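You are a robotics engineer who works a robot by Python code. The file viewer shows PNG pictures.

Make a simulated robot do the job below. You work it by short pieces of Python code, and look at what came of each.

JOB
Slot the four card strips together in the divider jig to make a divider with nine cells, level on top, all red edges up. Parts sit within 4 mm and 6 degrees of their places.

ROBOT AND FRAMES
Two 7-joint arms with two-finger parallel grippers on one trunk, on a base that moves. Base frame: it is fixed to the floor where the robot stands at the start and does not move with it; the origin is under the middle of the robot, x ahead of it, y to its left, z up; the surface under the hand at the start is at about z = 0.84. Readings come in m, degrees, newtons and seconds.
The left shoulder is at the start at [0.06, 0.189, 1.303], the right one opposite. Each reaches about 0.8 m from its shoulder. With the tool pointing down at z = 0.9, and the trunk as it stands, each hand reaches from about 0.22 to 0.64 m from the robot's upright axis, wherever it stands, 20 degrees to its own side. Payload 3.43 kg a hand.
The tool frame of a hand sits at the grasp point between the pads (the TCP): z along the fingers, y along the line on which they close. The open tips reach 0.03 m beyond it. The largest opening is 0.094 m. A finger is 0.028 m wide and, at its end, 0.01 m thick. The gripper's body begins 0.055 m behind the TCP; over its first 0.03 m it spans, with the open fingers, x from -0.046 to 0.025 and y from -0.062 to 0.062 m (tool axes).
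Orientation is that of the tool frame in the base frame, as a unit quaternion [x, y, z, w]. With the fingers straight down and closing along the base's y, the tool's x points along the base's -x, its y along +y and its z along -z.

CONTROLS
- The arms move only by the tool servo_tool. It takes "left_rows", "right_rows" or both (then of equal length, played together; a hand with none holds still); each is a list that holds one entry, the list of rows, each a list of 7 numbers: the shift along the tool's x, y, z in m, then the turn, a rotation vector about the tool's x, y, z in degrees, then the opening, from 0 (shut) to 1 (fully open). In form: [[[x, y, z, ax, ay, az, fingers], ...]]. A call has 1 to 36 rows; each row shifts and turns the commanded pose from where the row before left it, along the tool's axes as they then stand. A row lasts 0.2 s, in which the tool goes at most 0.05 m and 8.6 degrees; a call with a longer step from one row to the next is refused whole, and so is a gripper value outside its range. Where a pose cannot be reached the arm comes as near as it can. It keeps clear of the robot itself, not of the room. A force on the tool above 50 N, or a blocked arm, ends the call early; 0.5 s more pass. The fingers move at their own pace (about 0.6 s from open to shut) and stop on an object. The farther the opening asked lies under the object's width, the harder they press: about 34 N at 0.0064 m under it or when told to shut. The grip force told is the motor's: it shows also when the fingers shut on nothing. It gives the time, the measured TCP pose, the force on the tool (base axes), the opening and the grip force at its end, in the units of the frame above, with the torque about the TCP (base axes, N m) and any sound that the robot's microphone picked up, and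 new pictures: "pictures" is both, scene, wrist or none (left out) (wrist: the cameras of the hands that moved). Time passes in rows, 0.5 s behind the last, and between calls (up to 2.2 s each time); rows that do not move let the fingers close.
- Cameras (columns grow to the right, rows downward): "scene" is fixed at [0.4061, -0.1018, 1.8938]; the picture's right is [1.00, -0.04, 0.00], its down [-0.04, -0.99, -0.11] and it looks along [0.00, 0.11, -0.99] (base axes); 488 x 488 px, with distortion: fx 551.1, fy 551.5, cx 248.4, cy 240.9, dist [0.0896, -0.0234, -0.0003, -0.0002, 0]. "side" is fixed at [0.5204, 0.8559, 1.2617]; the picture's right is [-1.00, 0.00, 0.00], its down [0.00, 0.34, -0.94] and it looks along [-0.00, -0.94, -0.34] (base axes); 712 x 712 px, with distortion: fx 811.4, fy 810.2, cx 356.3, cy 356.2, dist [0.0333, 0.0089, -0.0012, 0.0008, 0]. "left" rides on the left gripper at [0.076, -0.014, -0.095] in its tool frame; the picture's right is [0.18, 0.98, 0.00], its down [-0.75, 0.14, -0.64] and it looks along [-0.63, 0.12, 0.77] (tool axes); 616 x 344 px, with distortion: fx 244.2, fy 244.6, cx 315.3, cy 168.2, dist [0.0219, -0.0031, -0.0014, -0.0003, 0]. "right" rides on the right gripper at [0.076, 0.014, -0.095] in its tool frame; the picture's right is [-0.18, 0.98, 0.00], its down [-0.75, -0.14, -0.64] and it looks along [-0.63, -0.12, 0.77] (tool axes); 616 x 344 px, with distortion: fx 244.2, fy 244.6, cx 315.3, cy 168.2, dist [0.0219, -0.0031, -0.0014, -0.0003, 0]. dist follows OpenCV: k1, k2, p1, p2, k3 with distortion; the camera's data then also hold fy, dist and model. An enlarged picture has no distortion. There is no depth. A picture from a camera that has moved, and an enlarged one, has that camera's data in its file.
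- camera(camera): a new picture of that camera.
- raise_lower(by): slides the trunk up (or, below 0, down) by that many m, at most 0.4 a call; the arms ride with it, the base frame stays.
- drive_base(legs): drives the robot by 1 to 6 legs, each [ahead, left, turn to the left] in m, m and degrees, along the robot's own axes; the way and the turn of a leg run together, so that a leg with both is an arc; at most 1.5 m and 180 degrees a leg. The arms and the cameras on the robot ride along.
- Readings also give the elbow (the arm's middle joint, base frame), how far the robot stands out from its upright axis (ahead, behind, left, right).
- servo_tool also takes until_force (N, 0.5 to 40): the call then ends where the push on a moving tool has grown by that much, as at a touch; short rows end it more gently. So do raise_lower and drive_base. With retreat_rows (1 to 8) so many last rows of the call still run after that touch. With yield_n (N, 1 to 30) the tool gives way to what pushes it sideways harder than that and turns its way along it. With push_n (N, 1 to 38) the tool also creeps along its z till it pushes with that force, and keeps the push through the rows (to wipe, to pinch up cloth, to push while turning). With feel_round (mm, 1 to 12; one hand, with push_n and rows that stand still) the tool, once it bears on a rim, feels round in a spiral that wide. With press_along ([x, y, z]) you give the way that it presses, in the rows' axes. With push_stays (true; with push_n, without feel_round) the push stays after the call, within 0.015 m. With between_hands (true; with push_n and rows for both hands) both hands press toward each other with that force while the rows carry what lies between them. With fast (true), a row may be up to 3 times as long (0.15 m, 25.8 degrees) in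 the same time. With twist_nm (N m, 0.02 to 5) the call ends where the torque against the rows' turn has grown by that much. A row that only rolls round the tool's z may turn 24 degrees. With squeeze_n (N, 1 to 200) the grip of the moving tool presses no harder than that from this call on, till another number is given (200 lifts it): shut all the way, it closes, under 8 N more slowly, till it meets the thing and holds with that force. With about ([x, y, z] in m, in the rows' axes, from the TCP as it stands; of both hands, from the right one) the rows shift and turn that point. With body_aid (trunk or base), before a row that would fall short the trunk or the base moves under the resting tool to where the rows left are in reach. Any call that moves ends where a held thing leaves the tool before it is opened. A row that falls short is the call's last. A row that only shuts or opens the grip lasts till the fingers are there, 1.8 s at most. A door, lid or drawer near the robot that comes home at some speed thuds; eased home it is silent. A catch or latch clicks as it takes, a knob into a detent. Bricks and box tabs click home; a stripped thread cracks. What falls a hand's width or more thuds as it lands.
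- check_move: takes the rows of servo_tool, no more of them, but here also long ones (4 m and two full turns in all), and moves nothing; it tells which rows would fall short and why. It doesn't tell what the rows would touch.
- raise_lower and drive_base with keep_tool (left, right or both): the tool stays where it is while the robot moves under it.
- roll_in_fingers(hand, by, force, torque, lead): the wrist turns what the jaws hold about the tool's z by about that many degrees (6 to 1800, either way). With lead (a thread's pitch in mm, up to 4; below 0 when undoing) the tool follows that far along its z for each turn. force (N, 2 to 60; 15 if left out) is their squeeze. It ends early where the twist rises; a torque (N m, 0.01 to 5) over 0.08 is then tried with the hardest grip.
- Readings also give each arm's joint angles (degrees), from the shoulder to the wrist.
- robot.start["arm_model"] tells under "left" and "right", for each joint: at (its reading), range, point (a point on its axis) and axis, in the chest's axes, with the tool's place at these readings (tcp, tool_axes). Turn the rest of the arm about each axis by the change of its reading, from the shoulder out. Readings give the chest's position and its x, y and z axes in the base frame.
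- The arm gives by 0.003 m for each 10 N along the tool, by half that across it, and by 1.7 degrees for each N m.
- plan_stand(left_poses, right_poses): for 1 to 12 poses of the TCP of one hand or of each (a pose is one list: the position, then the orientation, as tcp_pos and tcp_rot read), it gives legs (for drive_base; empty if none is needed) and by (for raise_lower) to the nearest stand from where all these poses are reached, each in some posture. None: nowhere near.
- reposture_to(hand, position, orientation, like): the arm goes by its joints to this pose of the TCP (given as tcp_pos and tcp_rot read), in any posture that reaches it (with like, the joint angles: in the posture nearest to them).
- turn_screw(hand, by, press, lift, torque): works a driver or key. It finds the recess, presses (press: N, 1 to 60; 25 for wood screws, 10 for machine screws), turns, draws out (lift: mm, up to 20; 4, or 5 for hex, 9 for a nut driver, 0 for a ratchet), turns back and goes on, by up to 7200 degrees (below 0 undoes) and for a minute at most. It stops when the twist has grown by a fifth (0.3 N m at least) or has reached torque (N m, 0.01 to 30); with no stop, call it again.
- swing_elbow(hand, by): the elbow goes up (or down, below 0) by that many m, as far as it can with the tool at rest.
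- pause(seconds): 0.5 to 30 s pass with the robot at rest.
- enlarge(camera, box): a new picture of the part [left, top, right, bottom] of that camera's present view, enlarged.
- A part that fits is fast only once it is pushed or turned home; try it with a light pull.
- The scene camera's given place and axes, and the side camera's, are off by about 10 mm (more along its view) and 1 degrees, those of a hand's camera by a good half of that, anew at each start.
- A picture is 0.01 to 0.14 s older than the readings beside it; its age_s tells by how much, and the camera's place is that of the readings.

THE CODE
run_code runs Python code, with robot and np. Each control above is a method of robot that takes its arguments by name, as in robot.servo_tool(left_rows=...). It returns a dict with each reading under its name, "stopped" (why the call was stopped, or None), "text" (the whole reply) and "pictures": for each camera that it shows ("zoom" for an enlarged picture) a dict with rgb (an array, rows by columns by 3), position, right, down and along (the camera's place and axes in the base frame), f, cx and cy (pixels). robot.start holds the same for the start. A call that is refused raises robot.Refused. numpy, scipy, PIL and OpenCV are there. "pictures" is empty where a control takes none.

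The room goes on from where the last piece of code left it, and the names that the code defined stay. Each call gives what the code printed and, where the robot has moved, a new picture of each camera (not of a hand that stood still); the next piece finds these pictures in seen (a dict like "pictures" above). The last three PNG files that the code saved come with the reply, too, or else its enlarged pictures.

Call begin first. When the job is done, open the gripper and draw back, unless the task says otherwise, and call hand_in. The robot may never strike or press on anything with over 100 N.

Request:
begin()

```text
The code runs in /workdir/runs/start0.
time: 0.0
left_tcp_pos: [0.4925, 0.2393, 1.1073]
left_tcp_rot: [0.0, 1.0, 0.0, 0.0]
left_ft_force: [0.2, -0.1, -0.9]
left_torque: [-0.03, 0.01, -0.01]
left_gripper_width: 0.0938
left_finger_force: 0.0
left_joint angles: [6.6, 40.4, 6.5, 95.8, 0.0, 37.3, -6.7]
left_elbow: [0.3049, 0.2181, 1.505]
right_tcp_pos: [0.3298, -0.1179, 1.1351]
right_tcp_rot: [0.0, 1.0, 0.0, -0.001]
right_ft_force: [0.6, 0.0, 0.5]
right_torque: [-0.02, -0.01, 0.01]
right_gripper_width: 0.0942
right_finger_force: 0.0
right_joint angles: [-14.6, 10.4, 20.8, 126.3, 0.0, 22.5, 14.6]
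right_elbow: [0.1932, -0.1509, 1.577]
trunk travel left (down, up): [-0.875, 0.115]
robot x, y, heading: [-0.0002, 0.0004, 0.1]
stands out: [0.54, 0.23, 0.301, 0.268]
chest position: [0.0013, -0.0004, 1.3022]
chest axes: [[1.0, 0.0, -0.0016], [0.0, 1.0, -0.0003], [0.0016, 0.0003, 1.0]]
at 0 s; pictures: scene, right, left, side
```

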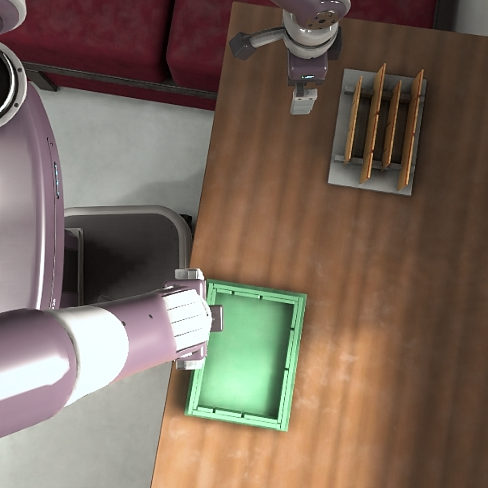

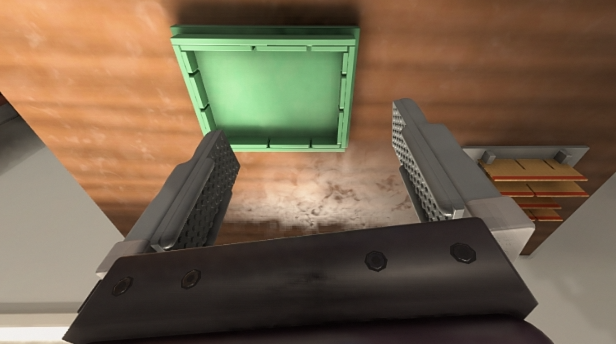

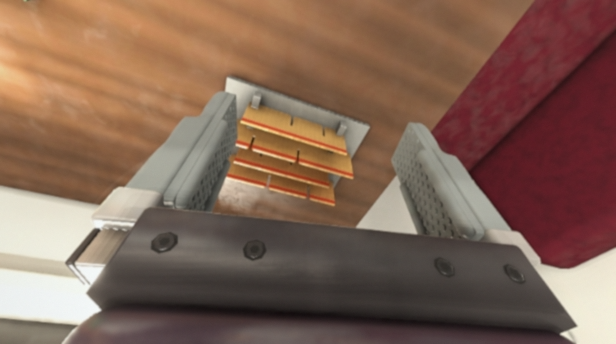

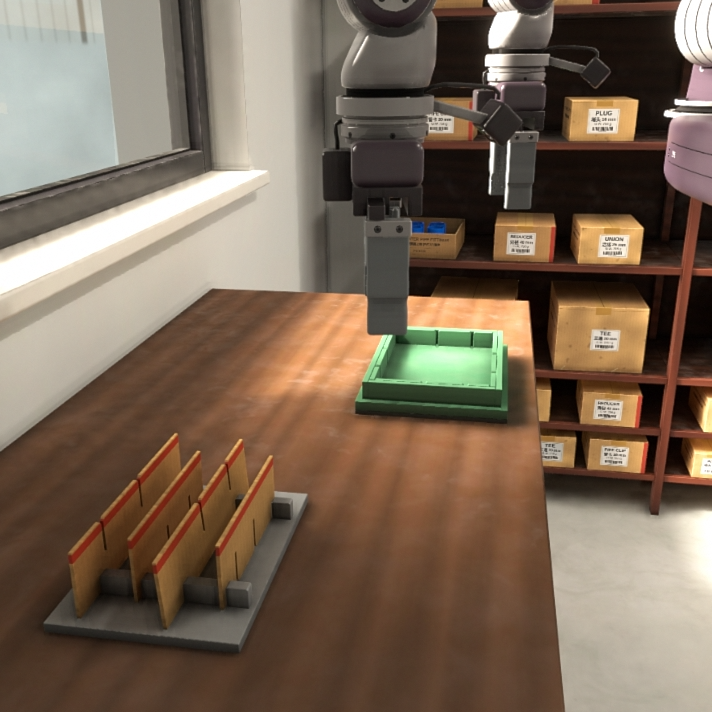

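```python
from PIL import Image
import cv2
print(robot.start.keys())
print(robot.start['arm_model'])
for k,v in robot.start['pictures'].items():
    print(k,{a:b for a,b in v.items() if a!='rgb'})
a=robot.enlarge(camera='scene',box=[315,55,445,205])
b=robot.enlarge(camera='scene',box=[170,265,330,445])
c=robot.enlarge(camera='side',box=[30,410,320,670])
for n,p in zip('abc',(a,b,c)):
    z=p['pictures']['zoom'];print({a:b for a,b in z.items() if a!='rgb'}, z['rgb'].shape)
    Image.fromarray(z['rgb']).save(n+'.png')
```

```text
dict_keys(['stopped', 'text', 'time', 'left_tcp_pos', 'left_tcp_rot', 'left_ft_force', 'left_torque', 'left_gripper_width', 'left_finger_force', 'left_joint angles', 'left_elbow', 'right_tcp_pos', 'right_tcp_rot', 'right_ft_force', 'right_torque', 'right_gripper_width', 'right_finger_force', 'right_joint angles', 'right_elbow', 'trunk travel left (down, up)', 'robot x, y, heading', 'stands out', 'chest position', 'chest axes', 'pictures', 'arm_model'])
{'left': {'at': [6.62, 40.39, 6.46, 95.82, 0.04, 37.25, -6.66], 'range': [[-129.0, 129.0], [-18.0, 155.0], [-26.0, 95.0], [2.0, 147.0], [-164.0, 164.0], [-115.0, 55.0], [-172.0, 172.0]], 'point': [[0.058, 0.1884, -0.0994], [0.0579, 0.1884, 0.0006], [0.1599, 0.2002, 0.1217], [0.2983, 0.2162, 0.2052], [0.3779, 0.2255, 0.1575], [0.489, 0.2384, 0.0114], [0.4892, 0.2384, -0.0586]], 'axis': [[-0.0016, -0.0003, 1.0], [-0.1153, 0.9933, 0.0002], [-0.1153, 0.9933, 0.0002], [-0.1153, 0.9933, 0.0002], [-0.6037, -0.0702, 0.7941], [-0.1158, 0.9933, -0.0002], [-0.003, -0.0001, 1.0]], 'slides': [False, False, False, False, False, False, False], 'tcp': [0.4896, 0.2384, -0.1936], 'tool_axes': [[-1.0, 0.0001, -0.003], [0.0001, 1.0, 0.0001], [0.003, 0.0001, -1.0]]}, 'right': {'at': [-14.58, 10.38, 20.83, 126.26, -0.03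, 22.49, 14.61], 'range': [[-129.0, 129.0], [-18.0, 155.0], [-26.0, 95.0], [2.0, 147.0], [-164.0, 164.0], [-115.0, 55.0], [-172.0, 172.0]], 'point': [[0.058, -0.1893, -0.0996], [0.0579, -0.1893, 0.0004], [0.0853, -0.1821, 0.1566], [0.1934, -0.154, 0.2746], [0.2566, -0.1376, 0.2081], [0.3251, -0.1197, 0.0383], [0.3253, -0.1197, -0.0317]], 'axis': [[0.0016, 0.0003, -1.0], [-0.2518, 0.9678, -0.0001], [-0.2518, 0.9678, -0.0001], [-0.2518, 0.9678, -0.0001], [0.3723, 0.0968, -0.9231], [-0.2523, 0.9677, -0.0003], [0.0023, 0.0003, -1.0]], 'slides': [False, False, False, False, False, False, False], 'tcp': [0.3256, -0.1197, -0.1667], 'tool_axes': [[-1.0, 0.0, -0.0023], [0.0, 1.0, 0.0003], [0.0023, 0.0003, -1.0]]}}
scene {'position': array([ 0.4061, -0.1018,  1.8938]), 'right': array([ 0.9992, -0.0406,  0.    ]), 'down': array([-0.0403, -0.9933, -0.1083]), 'along': array([ 0.0044,  0.1082, -0.9941]), 'f': 551.1, 'cx': 248.4, 'cy': 240.9, 'fy': 551.5, 'dist': array([ 0.0896, -0.0234, -0.0003, -0.0002,  0.    ]), 'model': 'radial', 'age_s': 0.08}
right {'position': array([ 0.2535, -0.1042,  1.2291]), 'right': array([ 0.1833,  0.9831, -0.0015]), 'down': array([ 0.7538, -0.1396,  0.6421]), 'along': array([ 0.6309, -0.1188, -0.7667]), 'f': 244.2, 'cx': 315.3, 'cy': 168.2, 'fy': 244.6, 'dist': array([ 0.0219, -0.0031, -0.0014, -0.0003,  0.    ]), 'model': 'radial', 'age_s': 0.068}
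left {'position': array([0.4166, 0.2271, 1.2005]), 'right': array([-1.846e-01,  9.828e-01, -2.000e-04]), 'down': array([0.7531, 0.1416, 0.6425]), 'along': array([ 0.6314,  0.1185, -0.7663]), 'f': 244.2, 'cx': 315.3, 'cy': 168.2, 'fy': 244.6, 'dist': array([ 0.0219, -0.0031, -0.0014, -0.0003,  0.    ]), 'model': 'radial', 'age_s': 0.084}
side {'position': array([0.5204, 0.8559, 1.2617]), 'right': array([-1.    ,  0.0016,  0.    ]), 'down': array([ 6.000e-04,  3.357e-01, -9.420e-01]), 'along': array([-0.0016, -0.942 , -0.3357]), 'f': 811.4, 'cx': 356.3, 'cy': 356.2, 'fy': 810.2, 'dist': array([ 0.0333,  0.0089, -0.0012,  0.0008,  0.    ]), 'model': 'radial', 'age_s': 0.065}
{'position': array([ 0.4061, -0.1018,  1.8938]), 'right': array([ 0.9992, -0.0406,  0.    ]), 'down': array([-0.0403, -0.9933, -0.1083]), 'along': array([ 0.0044,  0.1082, -0.9941]), 'f': 1813.4, 'cx': -184.5, 'cy': 604.5, 'age_s': 0.08} (488, 488, 3)
{'position': array([ 0.4061, -0.1018,  1.8938]), 'right': array([ 0.9992, -0.0406,  0.    ]), 'down': array([-0.0403, -0.9933, -0.1083]), 'along': array([ 0.0044,  0.1082, -0.9941]), 'f': 1513.8, 'cx': 239.5, 'cy': -66.2, 'age_s': 0.08} (488, 488, 3)
{'position': array([0.5204, 0.8559, 1.2617]), 'right': array([-1.    ,  0.0016,  0.    ]), 'down': array([ 6.000e-04,  3.357e-01, -9.420e-01]), 'along': array([-0.0016, -0.942 , -0.3357]), 'f': 2001.6, 'cx': 801.2, 'cy': -96.7, 'age_s': 0.065} (712, 712, 3)
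at 0 s; pictures: a.png, b.png, c.png
```

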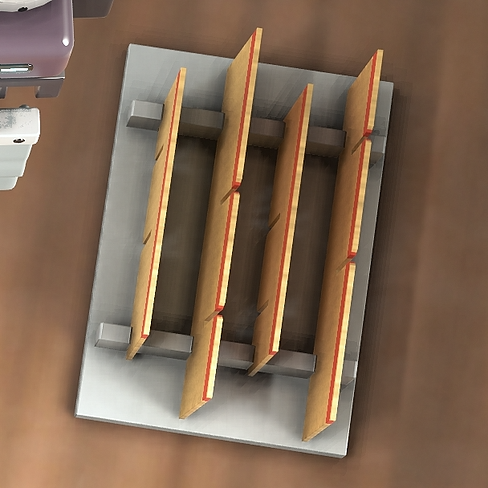

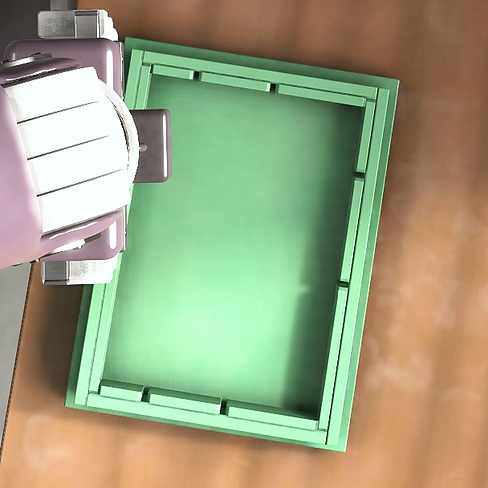

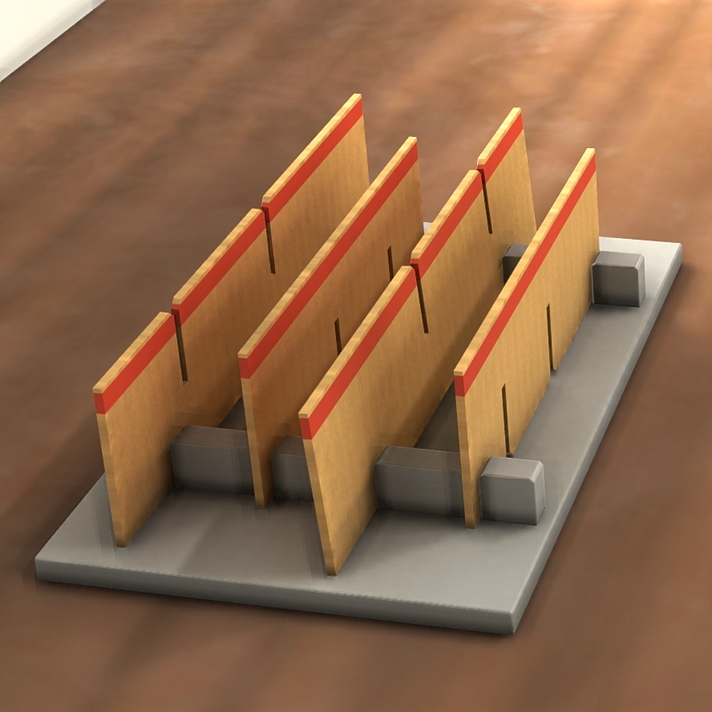

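```python
from scipy.spatial.transform import Rotation as Rot
from scipy.optimize import least_squares
np.set_printoptions(precision=4,suppress=True,linewidth=150)
last=dict(robot.start)
def upd(r):
    for k,v in r.items():
        if k!='pictures': last[k]=v
    return r
def pose(h):
    return np.array(last[h+'_tcp_pos'],float), Rot.from_quat(last[h+'_tcp_rot'])
def Rdown(yaw):  # yaw 0: closing along base y
    return Rot.from_euler('z',yaw,degrees=True)*Rot.from_quat([0,1,0,0])
def ray(c,uv):
    K=np.array([[c['f'],0,c['cx']],[0,c.get('fy',c['f']),c['cy']],[0,0,1]])
    d=np.array(c.get('dist',np.zeros(5)),float)
    n=cv2.undistortPoints(np.array(uv,float).reshape(1,1,2),K,d).ravel()
    v=n[0]*np.array(c['right'])+n[1]*np.array(c['down'])+np.array(c['along'])
    return np.array(c['position']),v/np.linalg.norm(v)
def onz(c,uv,z):
    o,v=ray(c,uv);return o+v*(z-o[2])/v[2]
def tri(obs):
    A=np.zeros((3,3));b=np.zeros(3)
    for c,uv in obs:
        o,v=ray(c,uv);M=np.eye(3)-np.outer(v,v);A+=M;b+=M@o
    p=np.linalg.solve(A,b)
    res=[np.linalg.norm(np.cross(p-ray(c,uv)[0],ray(c,uv)[1])) for c,uv in obs]
    return p,np.array(res)
za,zb,zc=[p['pictures']['zoom'] for p in (a,b,c)]
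pts={'S1+':((183,69),(460,373)),'S1-':((146,336),(591,150)),'L1+':((260,29),(305,414)),'L1-':((208,400),(517,109)),
'S2+':((310,85),(245,354)),'S2-':((275,350),(412,138)),'L2+':((380,50),(99,392)),'L2-':((332,422),(357,95)),
'L1a':((237,188),(414,264)),'L1b':((220,312),(480,169)),'L2a':((369,134),(173,311)),'L2b':((353,260),(264,207)),
'b1':((129,44),(514,613)),'b2':((393,83),(37,558)),'b3':((76,414),(682,244))}
for k,(u,v) in pts.items(): print(k,*tri([(za,u),(zc,v)]))
for u in [(125,38),(399,80),(345,451),(66,405)]: print(onz(zb,u,0.85))
print(robot.start['text'])
```

```text
S1+ [0.6298 0.3023 0.905 ] [0.0011 0.0011]
S1- [0.601  0.1484 0.9067] [0.0007 0.0007]
L1+ [0.6748 0.3241 0.9045] [0.0015 0.0015]
L1- [0.6342 0.1109 0.9064] [0.0015 0.0015]
S2+ [0.7016 0.2901 0.9044] [0.0008 0.0008]
S2- [0.6727 0.1377 0.9066] [0.0011 0.0011]
L2+ [0.7431 0.3097 0.9029] [0.0009 0.0009]
L2- [0.7026 0.0961 0.9057] [0.0019 0.0019]
L1a [0.6567 0.2319 0.9041] [0.0005 0.0005]
L1b [0.6432 0.1609 0.9049] [0.0003 0.0003]
L2a [0.7336 0.2608 0.9027] [0.0006 0.0006]
L2b [0.72   0.1881 0.9031] [0.0003 0.0003]
b1 [0.6109 0.3435 0.8453] [0.0021 0.0021]
b2 [0.7694 0.3136 0.8428] [0.0014 0.0014]
b3 [0.5684 0.1182 0.8481] [0.0004 0.0004]
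[ 0.329  -0.0571  0.85  ]
[ 0.516  -0.0935  0.85  ]
[ 0.4671 -0.3387  0.85  ]
[ 0.2815 -0.3012  0.85  ]
time: 0.0
left_tcp_pos: [0.4925, 0.2393, 1.1073]
left_tcp_rot: [0.0, 1.0, 0.0, 0.0]
left_ft_force: [0.2, -0.1, -0.9]
left_torque: [-0.03, 0.01, -0.01]
left_gripper_width: 0.0938
left_finger_force: 0.0
left_joint angles: [6.6, 40.4, 6.5, 95.8, 0.0, 37.3, -6.7]
left_elbow: [0.3049, 0.2181, 1.505]
right_tcp_pos: [0.3298, -0.1179, 1.1351]
right_tcp_rot: [0.0, 1.0, 0.0, -0.001]
right_ft_force: [0.6, 0.0, 0.5]
right_torque: [-0.02, -0.01, 0.01]
right_gripper_width: 0.0942
right_finger_force: 0.0
right_joint angles: [-14.6, 10.4, 20.8, 126.3, 0.0, 22.5, 14.6]
right_elbow: [0.1932, -0.1509, 1.577]
trunk travel left (down, up): [-0.875, 0.115]
robot x, y, heading: [-0.0002, 0.0004, 0.1]
stands out: [0.54, 0.23, 0.301, 0.268]
chest position: [0.0013, -0.0004, 1.3022]
chest axes: [[1.0, 0.0, -0.0016], [0.0, 1.0, -0.0003], [0.0016, 0.0003, 1.0]]
at 0 s; pictures: none, as the robot has not moved
```

```python
def P7(p,yaw): return list(map(float,p))+list(map(float,Rdown(yaw).as_quat()))
ps=[P7([0.723,0.203,0.905],-100.7),P7([0.723,0.203,1.0],-100.7),P7([0.655,0.217,0.905],79.3),P7([0.655,0.217,1.0],79.3),P7([0.687,0.214,0.905],79.3),P7([0.687,0.214,1.0],79.3),
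    P7([0.36,-0.19,0.905],-101),P7([0.41,-0.2,0.905],-101),P7([0.39,-0.14,0.905],-11),P7([0.38,-0.21,0.905],-11),P7([0.38,-0.21,1.0],-11)]
print(robot.plan_stand(left_poses=ps)['text'])
print(robot.plan_stand(right_poses=ps)['text'])
def zoom(cam,box,name=None):
    z=robot.enlarge(camera=cam,box=[int(x) for x in box])['pictures']['zoom']
    if name: Image.fromarray(z['rgb']).save(name+'.png')
    return z
z1=zoom('scene',[225,270,310,355],'a')
z2=zoom('side',[350,290,520,460],'b')
z3=zoom('right',[165,15,370,160],'c')
```

```text
legs: [[0.075, 0.15, 0.0], [0.0, 0.0, -60.0]]
by: -0.1
legs: [[0.075, 0.075, 0.0], [0.0, 0.0, 60.0]]
by: -0.1
at 0 s; pictures: scene, side, a.png, b.png, c.png
```

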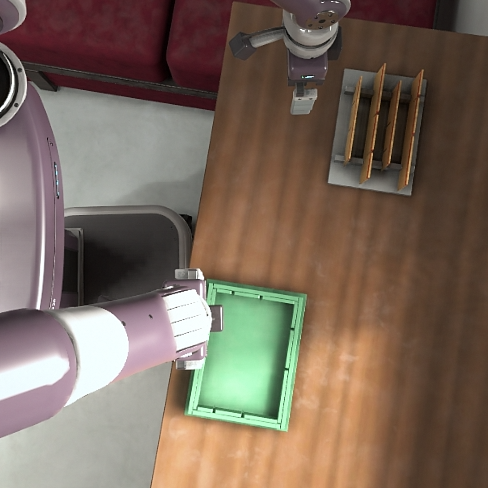

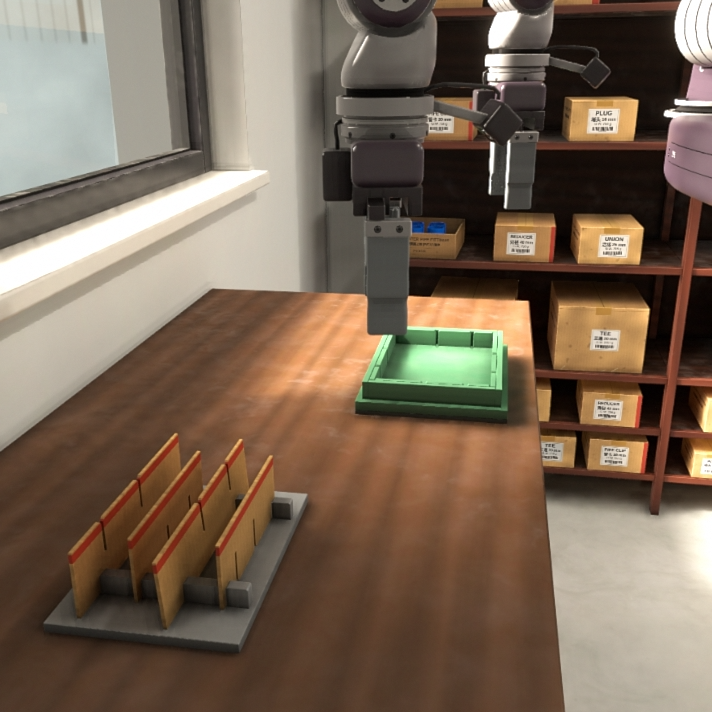

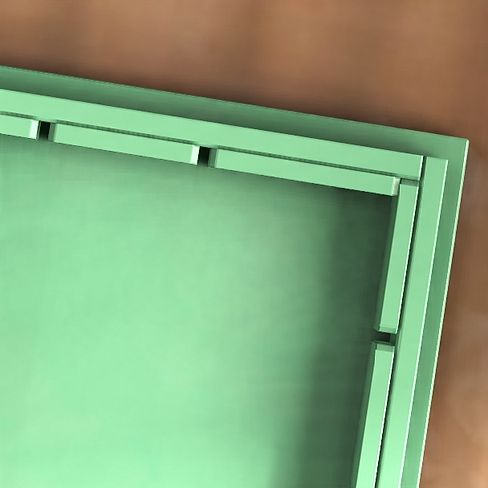

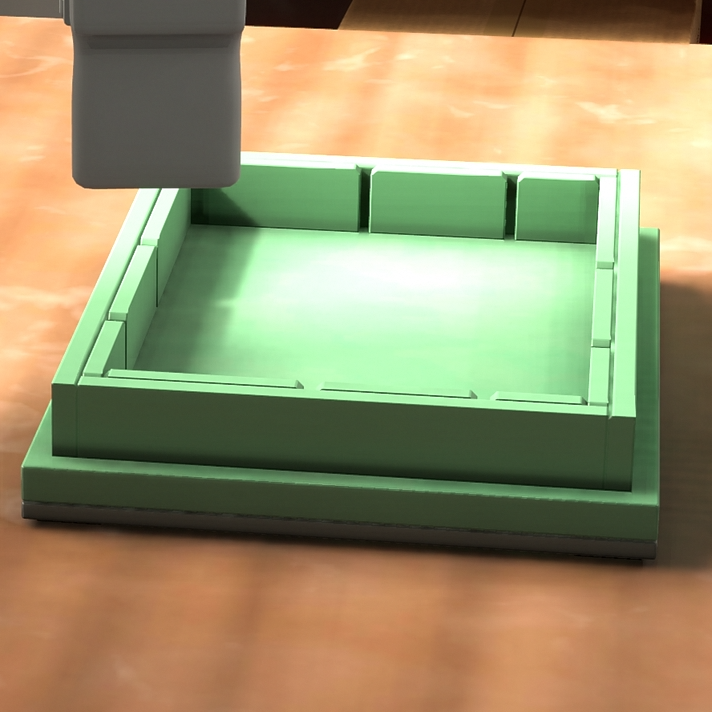

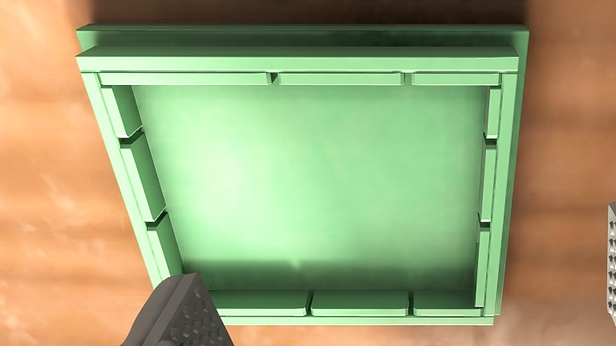

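```python
zl0=zoom('left',[210,70,390,215],'a')
s0=robot.start['pictures']
print(onz(s0['scene'],(232,3),0.84),onz(s0['scene'],(150,487),0.84))
r=upd(robot.drive_base(legs=[[0,0,-35]]))
print(r['text'])
h=np.radians(r['robot x, y, heading'][2]);d=np.array([0.075,-0.06])-np.array(r['robot x, y, heading'][:2])
leg=[float(d[0]*np.cos(h)+d[1]*np.sin(h)),float(-d[0]*np.sin(h)+d[1]*np.cos(h)),0]
print(leg)
r=upd(robot.drive_base(legs=[leg]))
print(r['text'])
```

```text
[0.3975 0.4886 0.84  ] [ 0.2155 -0.4255  0.84  ]
time: 2.2
left_tcp_pos: [0.5422, -0.0778, 1.1076]
left_tcp_rot: [0.293, 0.956, -0.001, 0.0]
left_ft_force: [0.2, -0.6, 0.1]
left_torque: [0.01, -0.01, 0.02]
left_gripper_width: 0.0938
left_finger_force: 0.1
left_joint angles: [6.7, 40.5, 6.4, 95.7, 0.0, 37.4, -6.7]
left_elbow: [0.3693, 0.0116, 1.5064]
right_tcp_pos: [0.2067, -0.283, 1.1351]
right_tcp_rot: [0.293, 0.956, 0.0, -0.001]
right_ft_force: [0.5, 0.1, 0.2]
right_torque: [-0.01, 0.02, 0.01]
right_gripper_width: 0.0942
right_finger_force: 0.0
right_joint angles: [-14.7, 10.4, 20.8, 126.2, 0.0, 22.7, 14.7]
right_elbow: [0.0772, -0.2363, 1.5812]
trunk travel left (down, up): [-0.875, 0.115]
robot x, y, heading: [-0.0018, -0.0008, -34.2]
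stands out: [0.54, 0.251, 0.302, 0.268]
chest position: [0.0023, -0.0002, 1.3015]
chest axes: [[0.8281, -0.5605, -0.0016], [0.5605, 0.8281, -0.0007], [0.0017, -0.0004, 1.0]]
[0.09679512407313247, -0.0057951665780104356, 0]
time: 7.2
left_tcp_pos: [0.6076, -0.13, 1.1074]
left_tcp_rot: [0.293, 0.956, -0.001, 0.0]
left_ft_force: [0.1, -0.2, -0.6]
left_torque: [0.02, 0.0, -0.01]
left_gripper_width: 0.0938
left_finger_force: 0.1
left_joint angles: [6.7, 40.5, 6.4, 95.7, 0.1, 37.4, -6.7]
left_elbow: [0.435, -0.0401, 1.5073]
right_tcp_pos: [0.2726, -0.333, 1.1345]
right_tcp_rot: [0.293, 0.956, 0.0, -0.001]
right_ft_force: [0.0, 0.4, 0.1]
right_torque: [-0.01, 0.02, 0.02]
right_gripper_width: 0.0942
right_finger_force: 0.1
right_joint angles: [-14.7, 10.4, 20.8, 126.2, 0.0, 22.7, 14.7]
right_elbow: [0.1419, -0.2878, 1.5769]
trunk travel left (down, up): [-0.875, 0.115]
robot x, y, heading: [0.0642, -0.0521, -34.0]
stands out: [0.54, 0.261, 0.302, 0.268]
chest position: [0.0671, -0.0514, 1.3023]
chest axes: [[0.8277, -0.5612, -0.0017], [0.5612, 0.8277, -0.0003], [0.0016, -0.0006, 1.0]]
stops so far: 1
stopped in leg 1: the robot was blocked (the scanner: something stands in the base's way); the commanded pose is now the measured one
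at 7 s; pictures: scene, right, left, side, a.png
```

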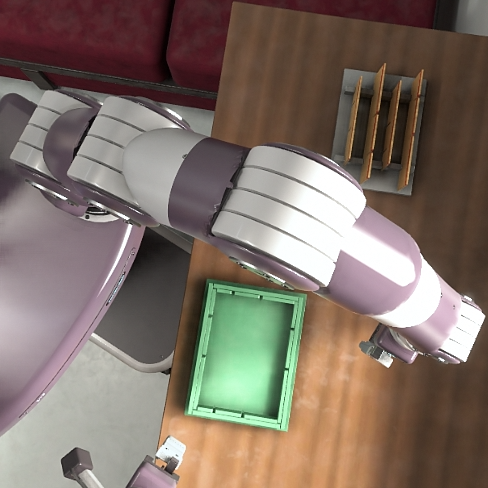

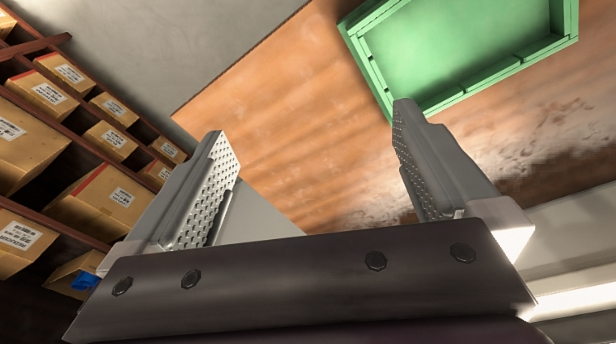

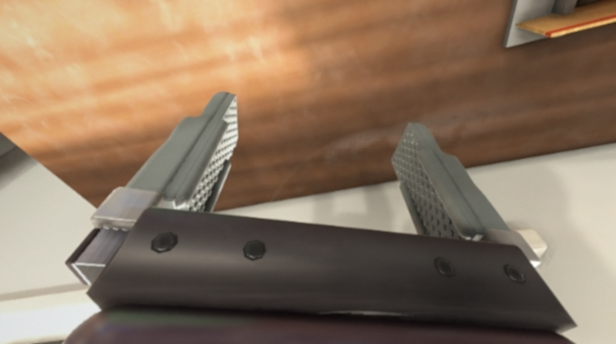

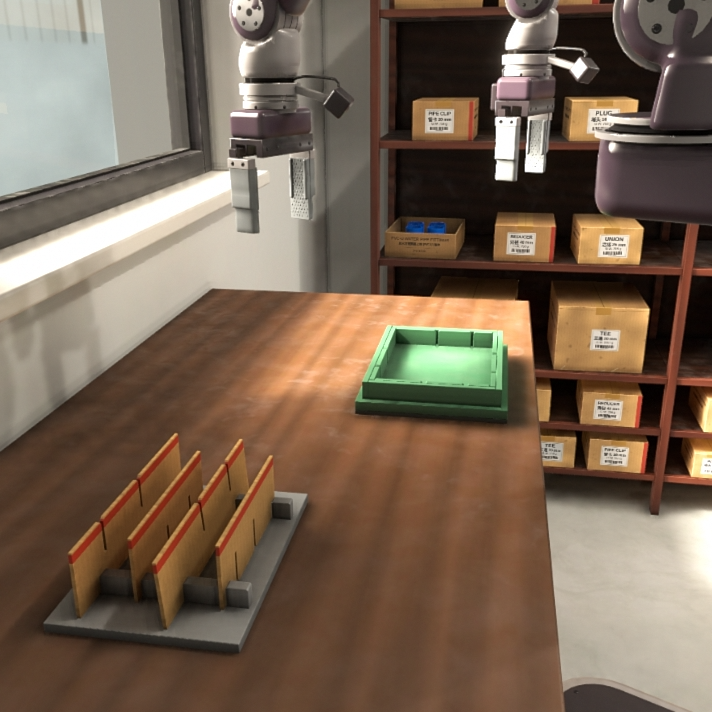

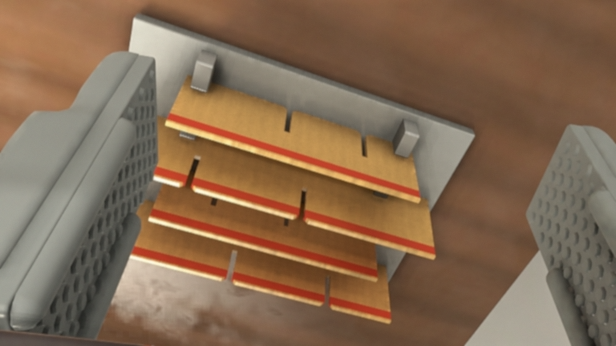

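```python
grip={'left':1.0,'right':1.0}
def mkrows(p0,R0,p1,R1,g,step=0.04,ang=7.5,n=None):
    dp=np.array(p1)-p0; rv=(R0.inv()*R1).as_rotvec()
    if n is None: n=int(max(1,np.ceil(np.linalg.norm(dp)/step),np.ceil(np.degrees(np.linalg.norm(rv))/ang)))
    rows=[];R=R0
    for i in range(n):
        rows.append([*map(float,R.inv().apply(dp/n)),*map(float,np.degrees(rv/n)),float(g)])
        R=R*Rot.from_rotvec(rv/n)
    return rows
def path(h,wps,g=None,**k):
    p,R=pose(h);rows=[]
    g=grip[h] if g is None else g
    for q,S in wps:
        if not isinstance(S,Rot): S=Rdown(S)
        rows+=mkrows(p,R,q,S,g,**k);p,R=np.array(q,float),S
    return rows
def yawof(R):
    y=R.apply([0,1,0]);return np.degrees(np.arctan2(-y[0],y[1]))
def rep(h,r=None):
    p,R=pose(h)
    print(h,'t',last['time'],'p',p,'yaw %.2f'%yawof(R),'z',R.apply([0,0,1]),'F',last[h+'_ft_force'],'T',last[h+'_torque'],'w',last[h+'_gripper_width'],last[h+'_finger_force'],'stop',r['stopped'] if r else None)
def run(h,rows,quiet=False,**k):
    for i in range(0,len(rows),36):
        r=upd(robot.servo_tool(**{h+'_rows':[rows[i:i+36]]},**k))
        if r['stopped']: break
    grip[h]=rows[-1][6]
    if not quiet: rep(h,r)
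    if r['stopped'] or 'short' in r['text']: print(r['text'].split('chest axes')[-1])
    return r
def go(h,wps,g=None,step=0.04,ang=7.5,**k):
    return run(h,path(h,wps,g,step=step,ang=ang),**k)
def chk(h,wps):
    rows=path(h,wps,step=0.2,ang=60)
    print(robot.check_move(**{h+'_rows':[rows]})['text'])
chk('left',[([0.65,0.1,1.03],-60),([0.723,0.203,1.0],-100.7),([0.723,0.203,0.905],-100.7),([0.723,0.203,1.0],-100.7),([0.55,0,1.0],-100),([0.41,-0.2,1.0],-101),([0.41,-0.2,0.915],-101)])
chk('left',[([0.65,0.1,1.03],20),([0.655,0.217,1.0],79.3),([0.655,0.217,0.905],79.3),([0.655,0.217,1.0],79.3),([0.55,0,1.0],-10),([0.36,-0.19,1.0],-101),([0.36,-0.19,0.915],-101),([0.39,-0.14,1.0],-11),([0.39,-0.14,0.915],-11)])
zs_jig=zoom('scene',[170,270,330,440],'a')
```

```text
every row is in reach
every row is in reach
at 7 s; pictures: scene, side, a.png
```

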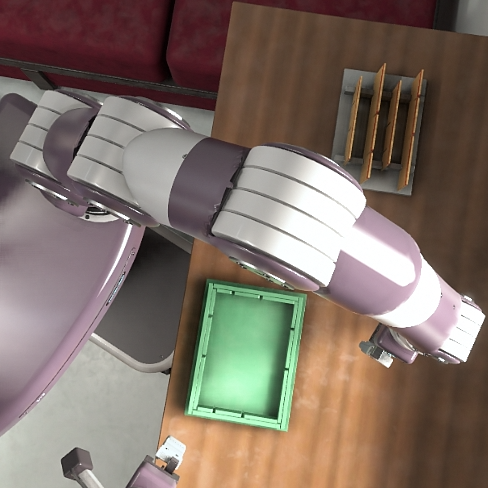

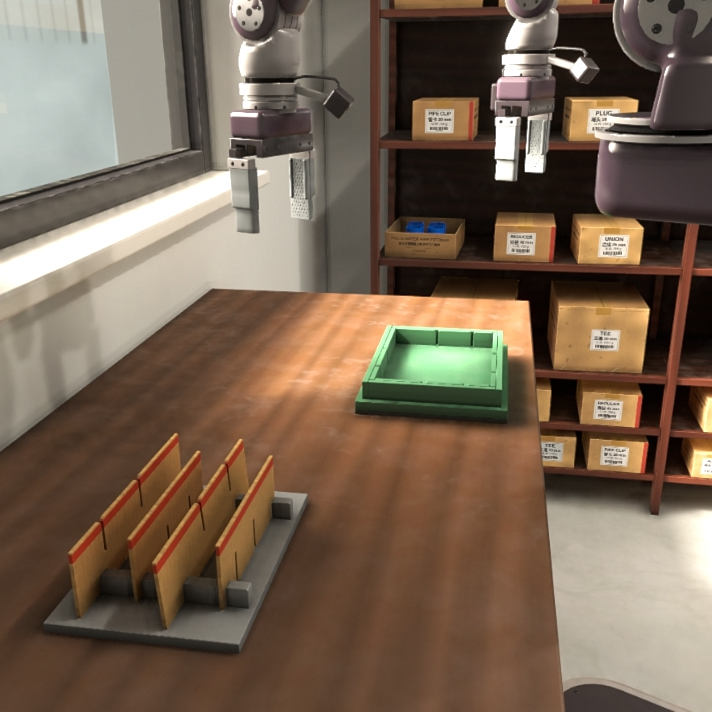

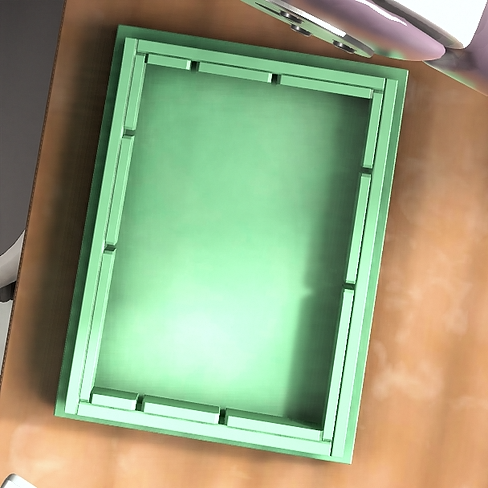

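```python
JZ={}
for n,box in dict(nw=[190,272,271,353],ne=[235,280,316,361],sw=[178,348,259,429],se=[222,358,303,439]).items():
    JZ['scene_'+n]=zoom('scene',box)
JZ['side_l']=zoom('side',[348,310,467,429]);JZ['side_r']=zoom('side',[400,310,519,429])
def tile(ims,name,cols=2):
    h=max(i.shape[0] for i in ims);w=max(i.shape[1] for i in ims)
    rws=(len(ims)+cols-1)//cols
    T=np.zeros((rws*h,cols*w,3),np.uint8)
    for k,i in enumerate(ims): T[k//cols*h:k//cols*h+i.shape[0],k%cols*w:k%cols*w+i.shape[1]]=i
    Image.fromarray(T).save(name+'.png')
tile([JZ['scene_'+n]['rgb'] for n in ('nw','ne','sw','se')],'a')
tile([JZ['side_l']['rgb']],'b',1);tile([JZ['side_r']['rgb']],'c',1)
for k,v in JZ.items(): print(k,v['f'],v['cx'],v['cy'])
```

```text
scene_nw 3322.4 351.7 -186.1
scene_ne 3322.4 80.8 -233.9
scene_sw 3335.7 424.2 -641.9
scene_se 3335.7 159.0 -701.4
side_l 4847.5 50.3 276.3
side_r 4847.5 -259.6 276.3
at 7 s; pictures: a.png, b.png, c.png
```

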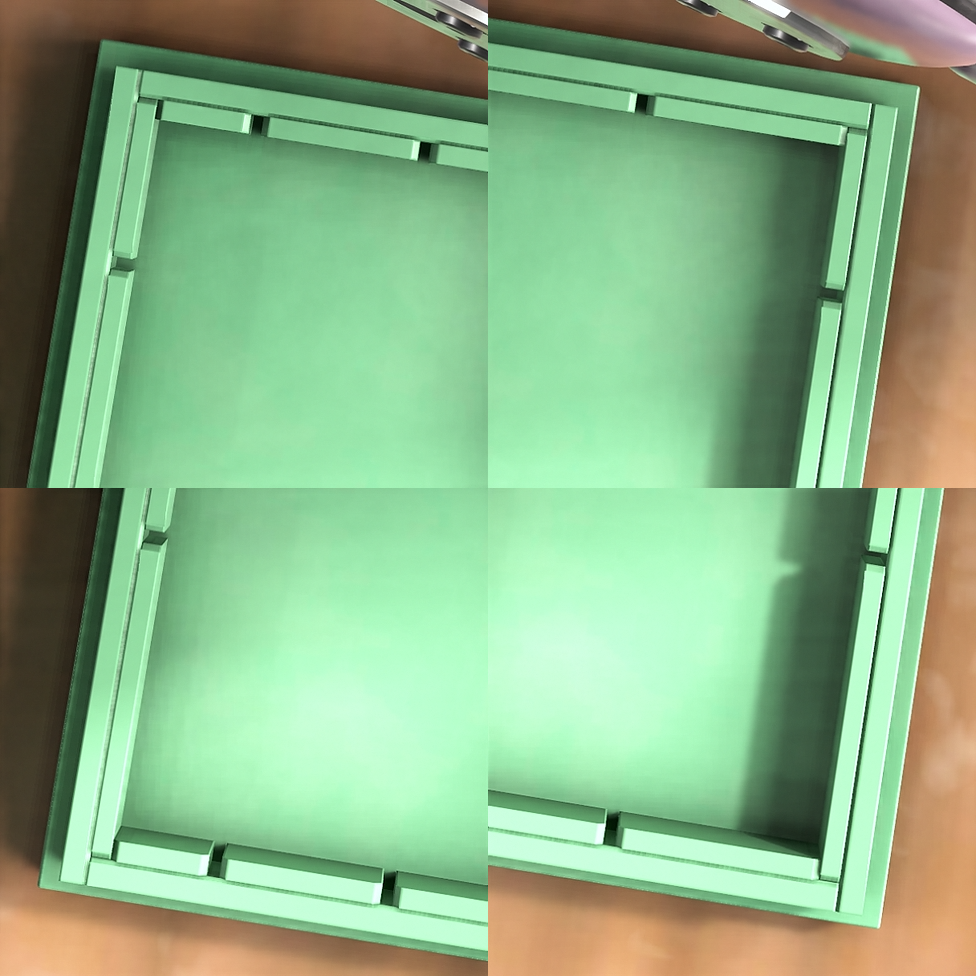

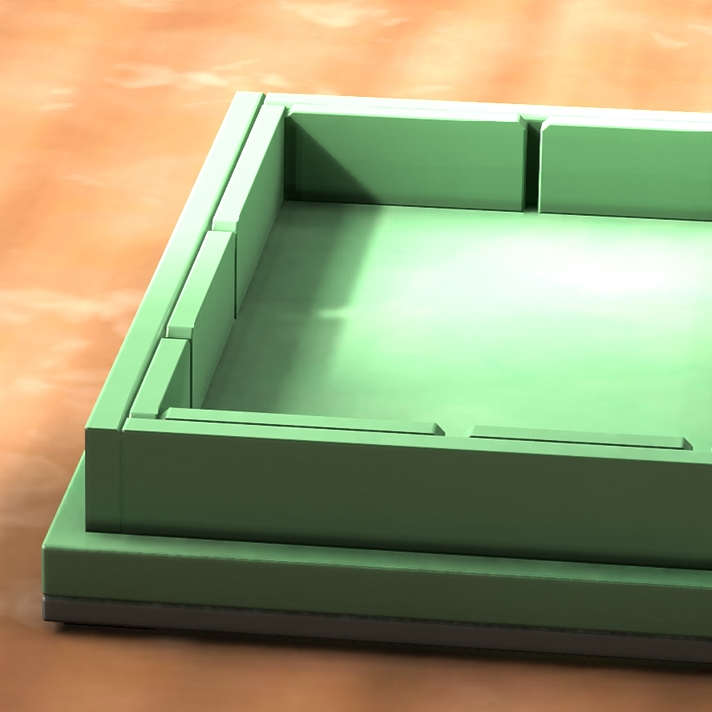

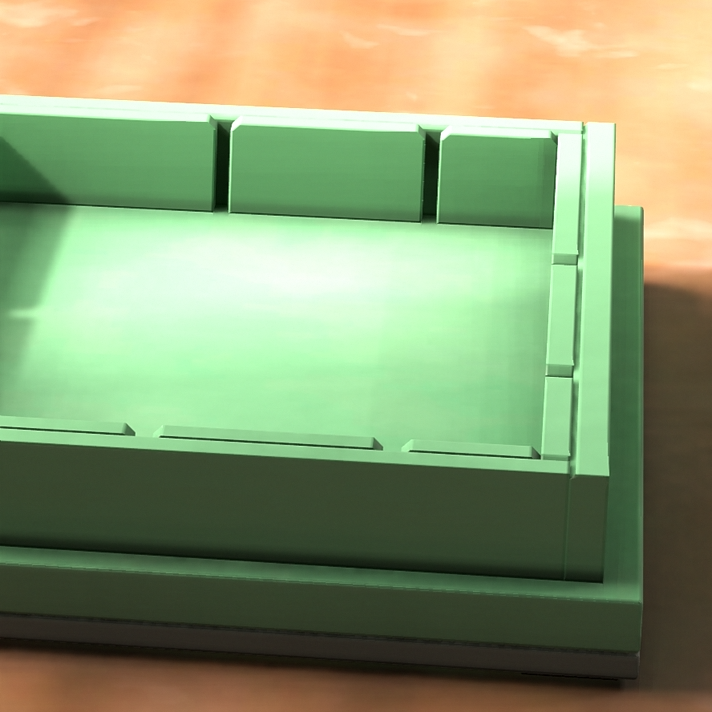

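```python
go('right',[([0.17,-0.52,1.15],-45)])
VIEWS=[]
def snap(tag,boxes=()):
    r=upd(robot.pause(seconds=0.5))
    p,R=pose('left')
    c=robot.camera(camera='left')['pictures']['left']
    v=dict(tag=tag,p=p,R=R,cam=c,z=[zoom('left',b) for b in boxes]);VIEWS.append(v)
    Rc=np.array([c['right'],c['down'],c['along']]).T
    print(tag,'cam in tool',R.inv().apply(c['position']-p),(R.inv().as_matrix()@Rc).T.ravel())
    return v
go('left',[([0.5,-0.08,1.08],-70),([0.425,-0.085,1.04],-101)])
v=snap('j1',[[190,0,450,145]])
tile([v['z'][0]['rgb']],'a',1)
```

```text
right t 8.9 p [ 0.1659 -0.5242  1.1495] yaw -45.03 z [-0.004  0.006 -1.   ] F [0.2, -1.0, -0.6] T [0.0, 0.03, 0.04] w 0.0942 0.2 stop None
left t 12.2 p [ 0.4244 -0.0838  1.0405] yaw -100.96 z [-0.0028  0.0003 -1.    ] F [-0.8, 0.3, -0.3] T [0.01, -0.02, 0.03] w 0.0938 0.1 stop None
j1 cam in tool [ 0.0782 -0.0147 -0.0946] [ 0.1828  0.9832 -0.0003 -0.7553  0.1403 -0.6402 -0.6293  0.1173  0.7682]
at 13 s; pictures: scene, right, left, side, a.png
```

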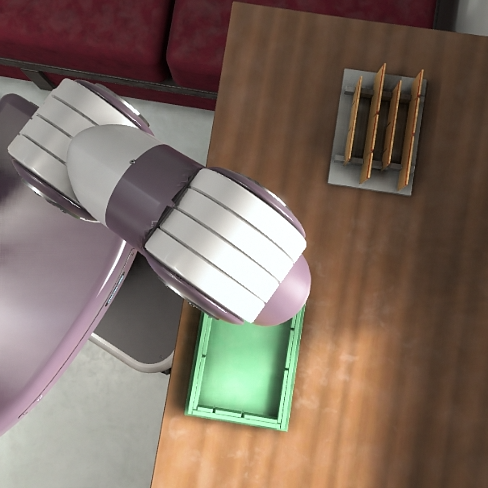

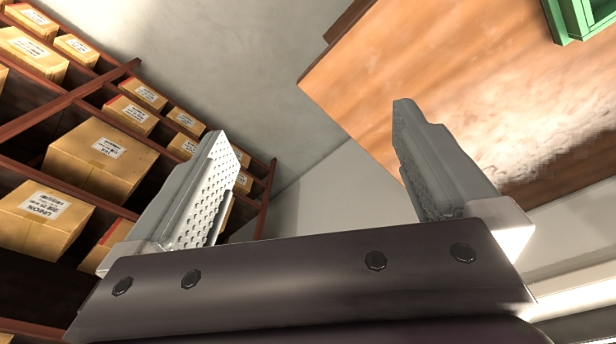

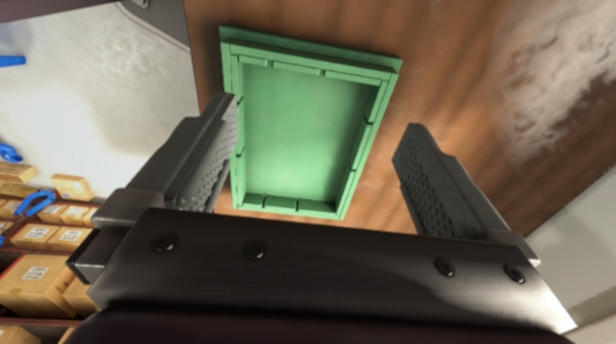

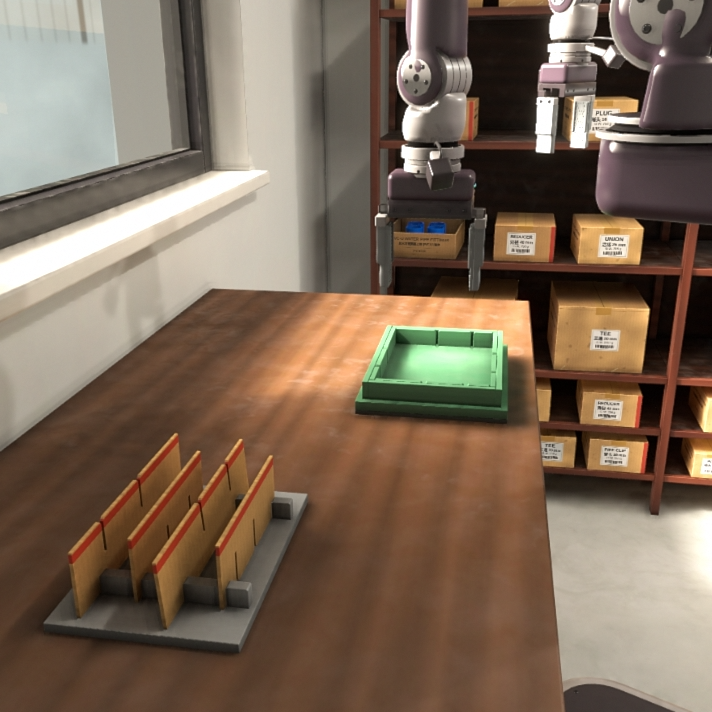

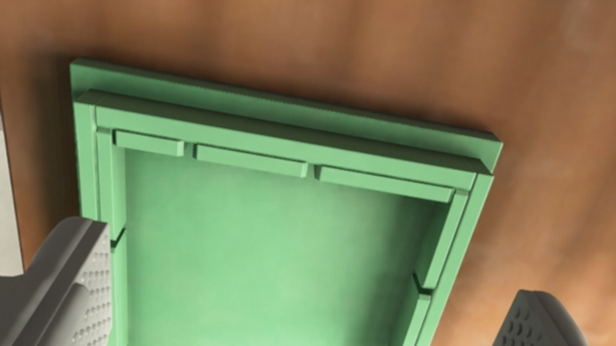

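```python
cmd={'left':(np.array([0.425,-0.085,1.04]),Rdown(-101))}
def gol(wps,g=None,step=0.04,ang=7.5,**k):
    p,R=cmd['left'];rows=[];g=grip['left'] if g is None else g
    for q,S in wps:
        if not isinstance(S,Rot): S=Rdown(S)
        rows+=mkrows(p,R,q,S,g,step=step,ang=ang);p,R=np.array(q,float),S
    r=run('left',rows,**k)
    if r['stopped']: cmd['left']=pose('left')
    else: cmd['left']=(p,R)
    return r
CAMOFF=np.array([0.076,-0.014,-0.095])
def snap(tag,boxes=()):
    r=upd(robot.pause(seconds=0.5))
    p,R=pose('left')
    c=robot.camera(camera='left')['pictures']['left']
    v=dict(tag=tag,p=p,R=R,cam=c,cmd=cmd['left'],q=last['left_joint angles'],chest=last['chest position'],z=[zoom('left',b) for b in boxes]);VIEWS.append(v)
    pc=c['position']-R.apply(CAMOFF)
    print(tag,'read-cmd',(p-cmd['left'][0])*1e3,'cam-cmd',(pc-cmd['left'][0])*1e3,'rot',np.degrees((R*cmd['left'][1].inv()).as_rotvec()),'chest',last['chest position'])
    return v
VIEWS[0]['cmd']=cmd['left']
B=[[170,0,470,168],[170,80,470,248]]
for tag,p,y in [('j2',[0.42,-0.11,0.98],-101),('j3',[0.37,-0.11,1.0],-56),('j4',[0.33,-0.18,1.0],-11),('j5',[0.37,-0.19,1.05],-11),('j6',[0.34,-0.25,1.02],34),('j7',[0.38,-0.29,1.02],79)]:
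    gol([(p,y)],quiet=True);v=snap(tag,B)
tile([v['cam']['rgb'] for v in VIEWS[1:]],'a')
print(last['left_joint angles'],last['right_tcp_pos'])
```

```text
j2 read-cmd [-0.7  1.7 -0.2] cam-cmd [-0.3     0.9402  0.865 ] rot [ 0.2497  0.0573 -0.0343] chest [0.066, -0.0533, 1.3074]
j3 read-cmd [-1.2  0.8  1.8] cam-cmd [-1.2616  0.806   0.6131] rot [0.2626 0.2498 0.0505] chest [0.0655, -0.0529, 1.3074]
j4 read-cmd [-2.   3.2  2.1] cam-cmd [-0.2918  2.6822  1.9267] rot [ 0.2282 -0.022  -0.2501] chest [0.0662, -0.0526, 1.3072]
j5 read-cmd [-0.8  1.5 -1.9] cam-cmd [-0.881   2.6011 -0.6272] rot [ 0.2392  0.0921 -0.2501] chest [0.0664, -0.0525, 1.3072]
j6 read-cmd [-1.1  1.   1.3] cam-cmd [-0.9319 -0.0255  1.0086] rot [ 0.143  -0.0761 -0.1736] chest [0.0663, -0.0528, 1.3072]
j7 read-cmd [-1.7  1.4  0.6] cam-cmd [-0.9616  2.3678  0.382 ] rot [ 0.0574 -0.2498 -0.1228] chest [0.0666, -0.053, 1.3072]
[-32.3, 44.2, 16.6, 99.2, -0.5, 19.8, 145.8] [0.1672, -0.5251, 1.1495]
at 25 s; pictures: scene, left, side, a.png
```

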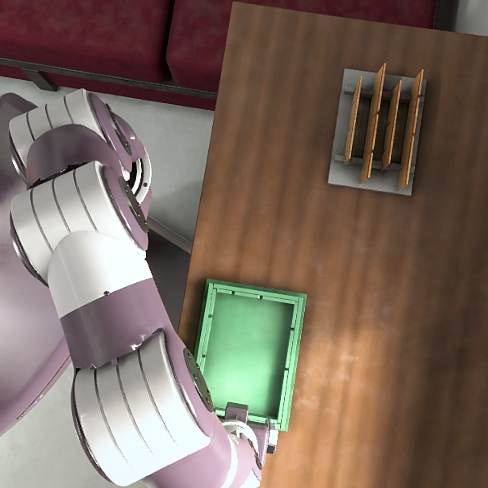

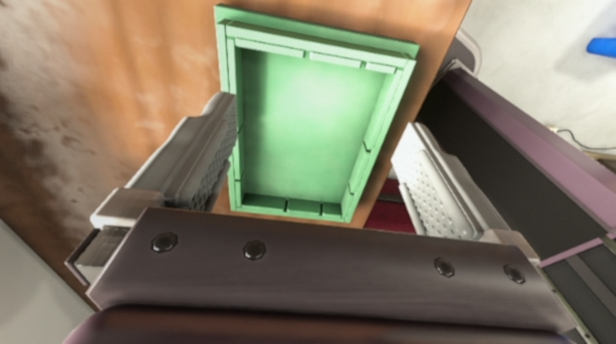

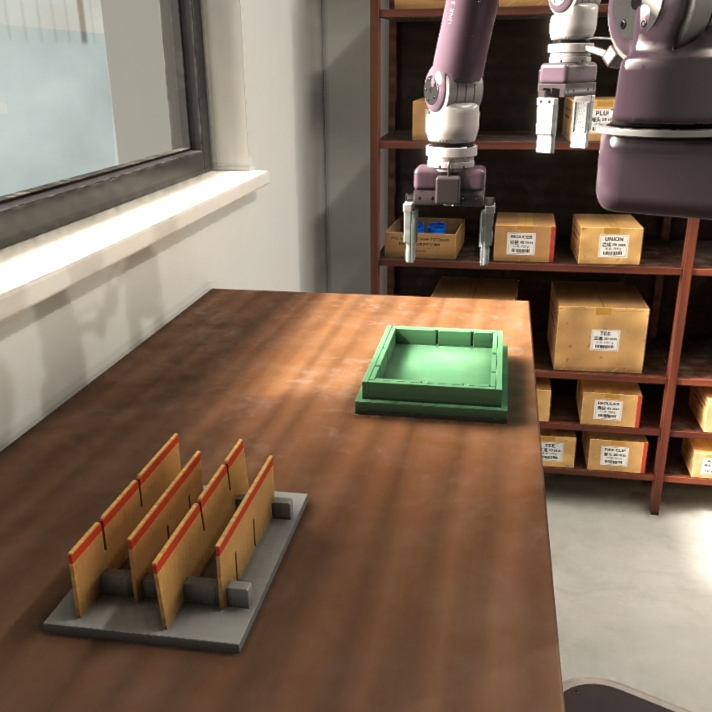

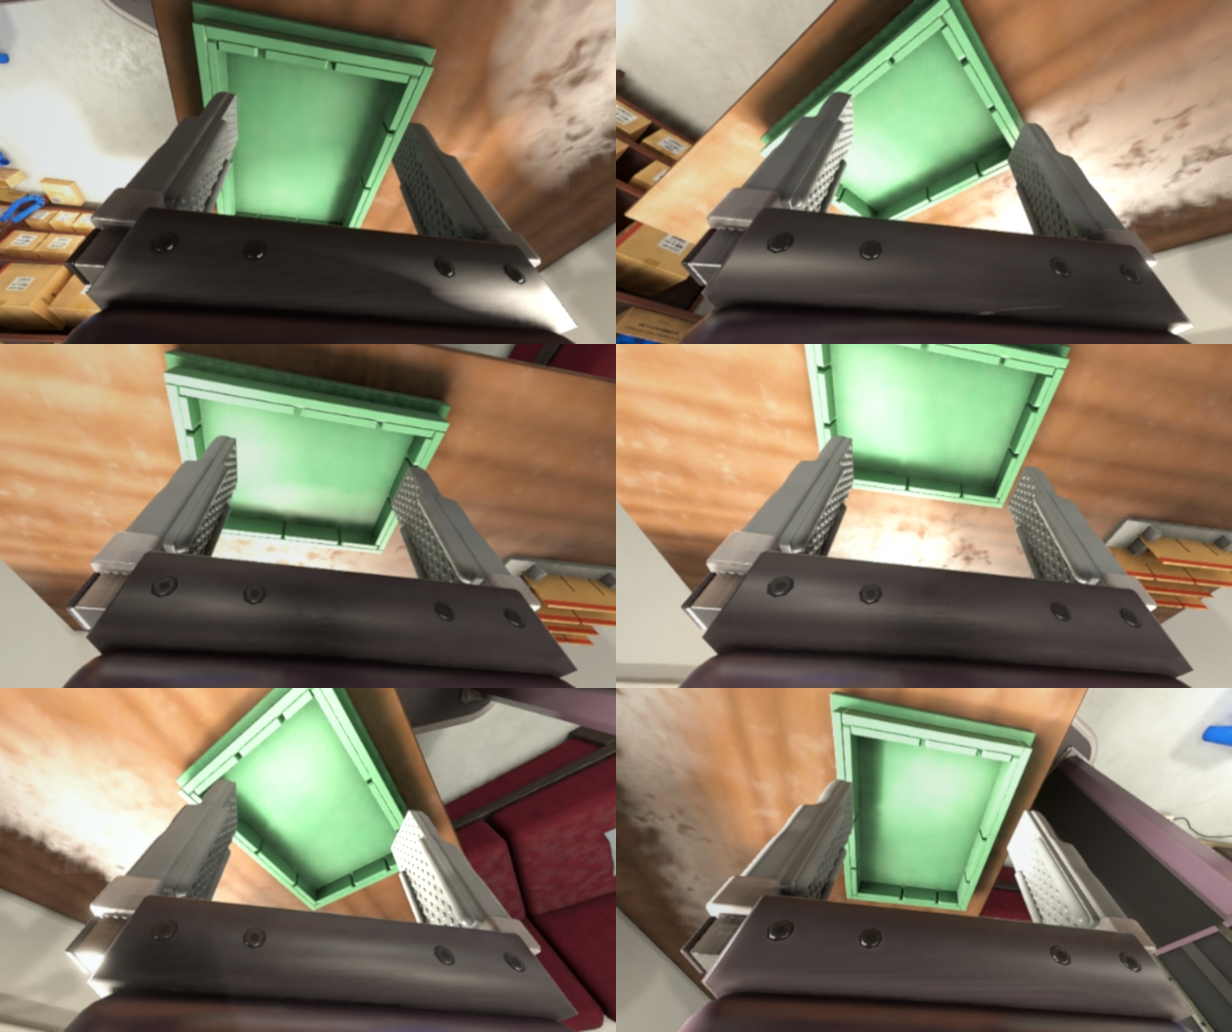

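```python
tile([z['rgb'] for v in VIEWS[1:4] for z in v['z']],'a')
tile([z['rgb'] for v in VIEWS[4:7] for z in v['z']],'b')
print(VIEWS[1]['z'][0]['rgb'].shape,[(z['f'],z['cx'],z['cy']) for z in VIEWS[1]['z']])
```

```text
(346, 616, 3) [(505.4, 298.3, 344.9), (505.4, 298.3, 181.6)]
at 25 s; pictures: a.png, b.png
```

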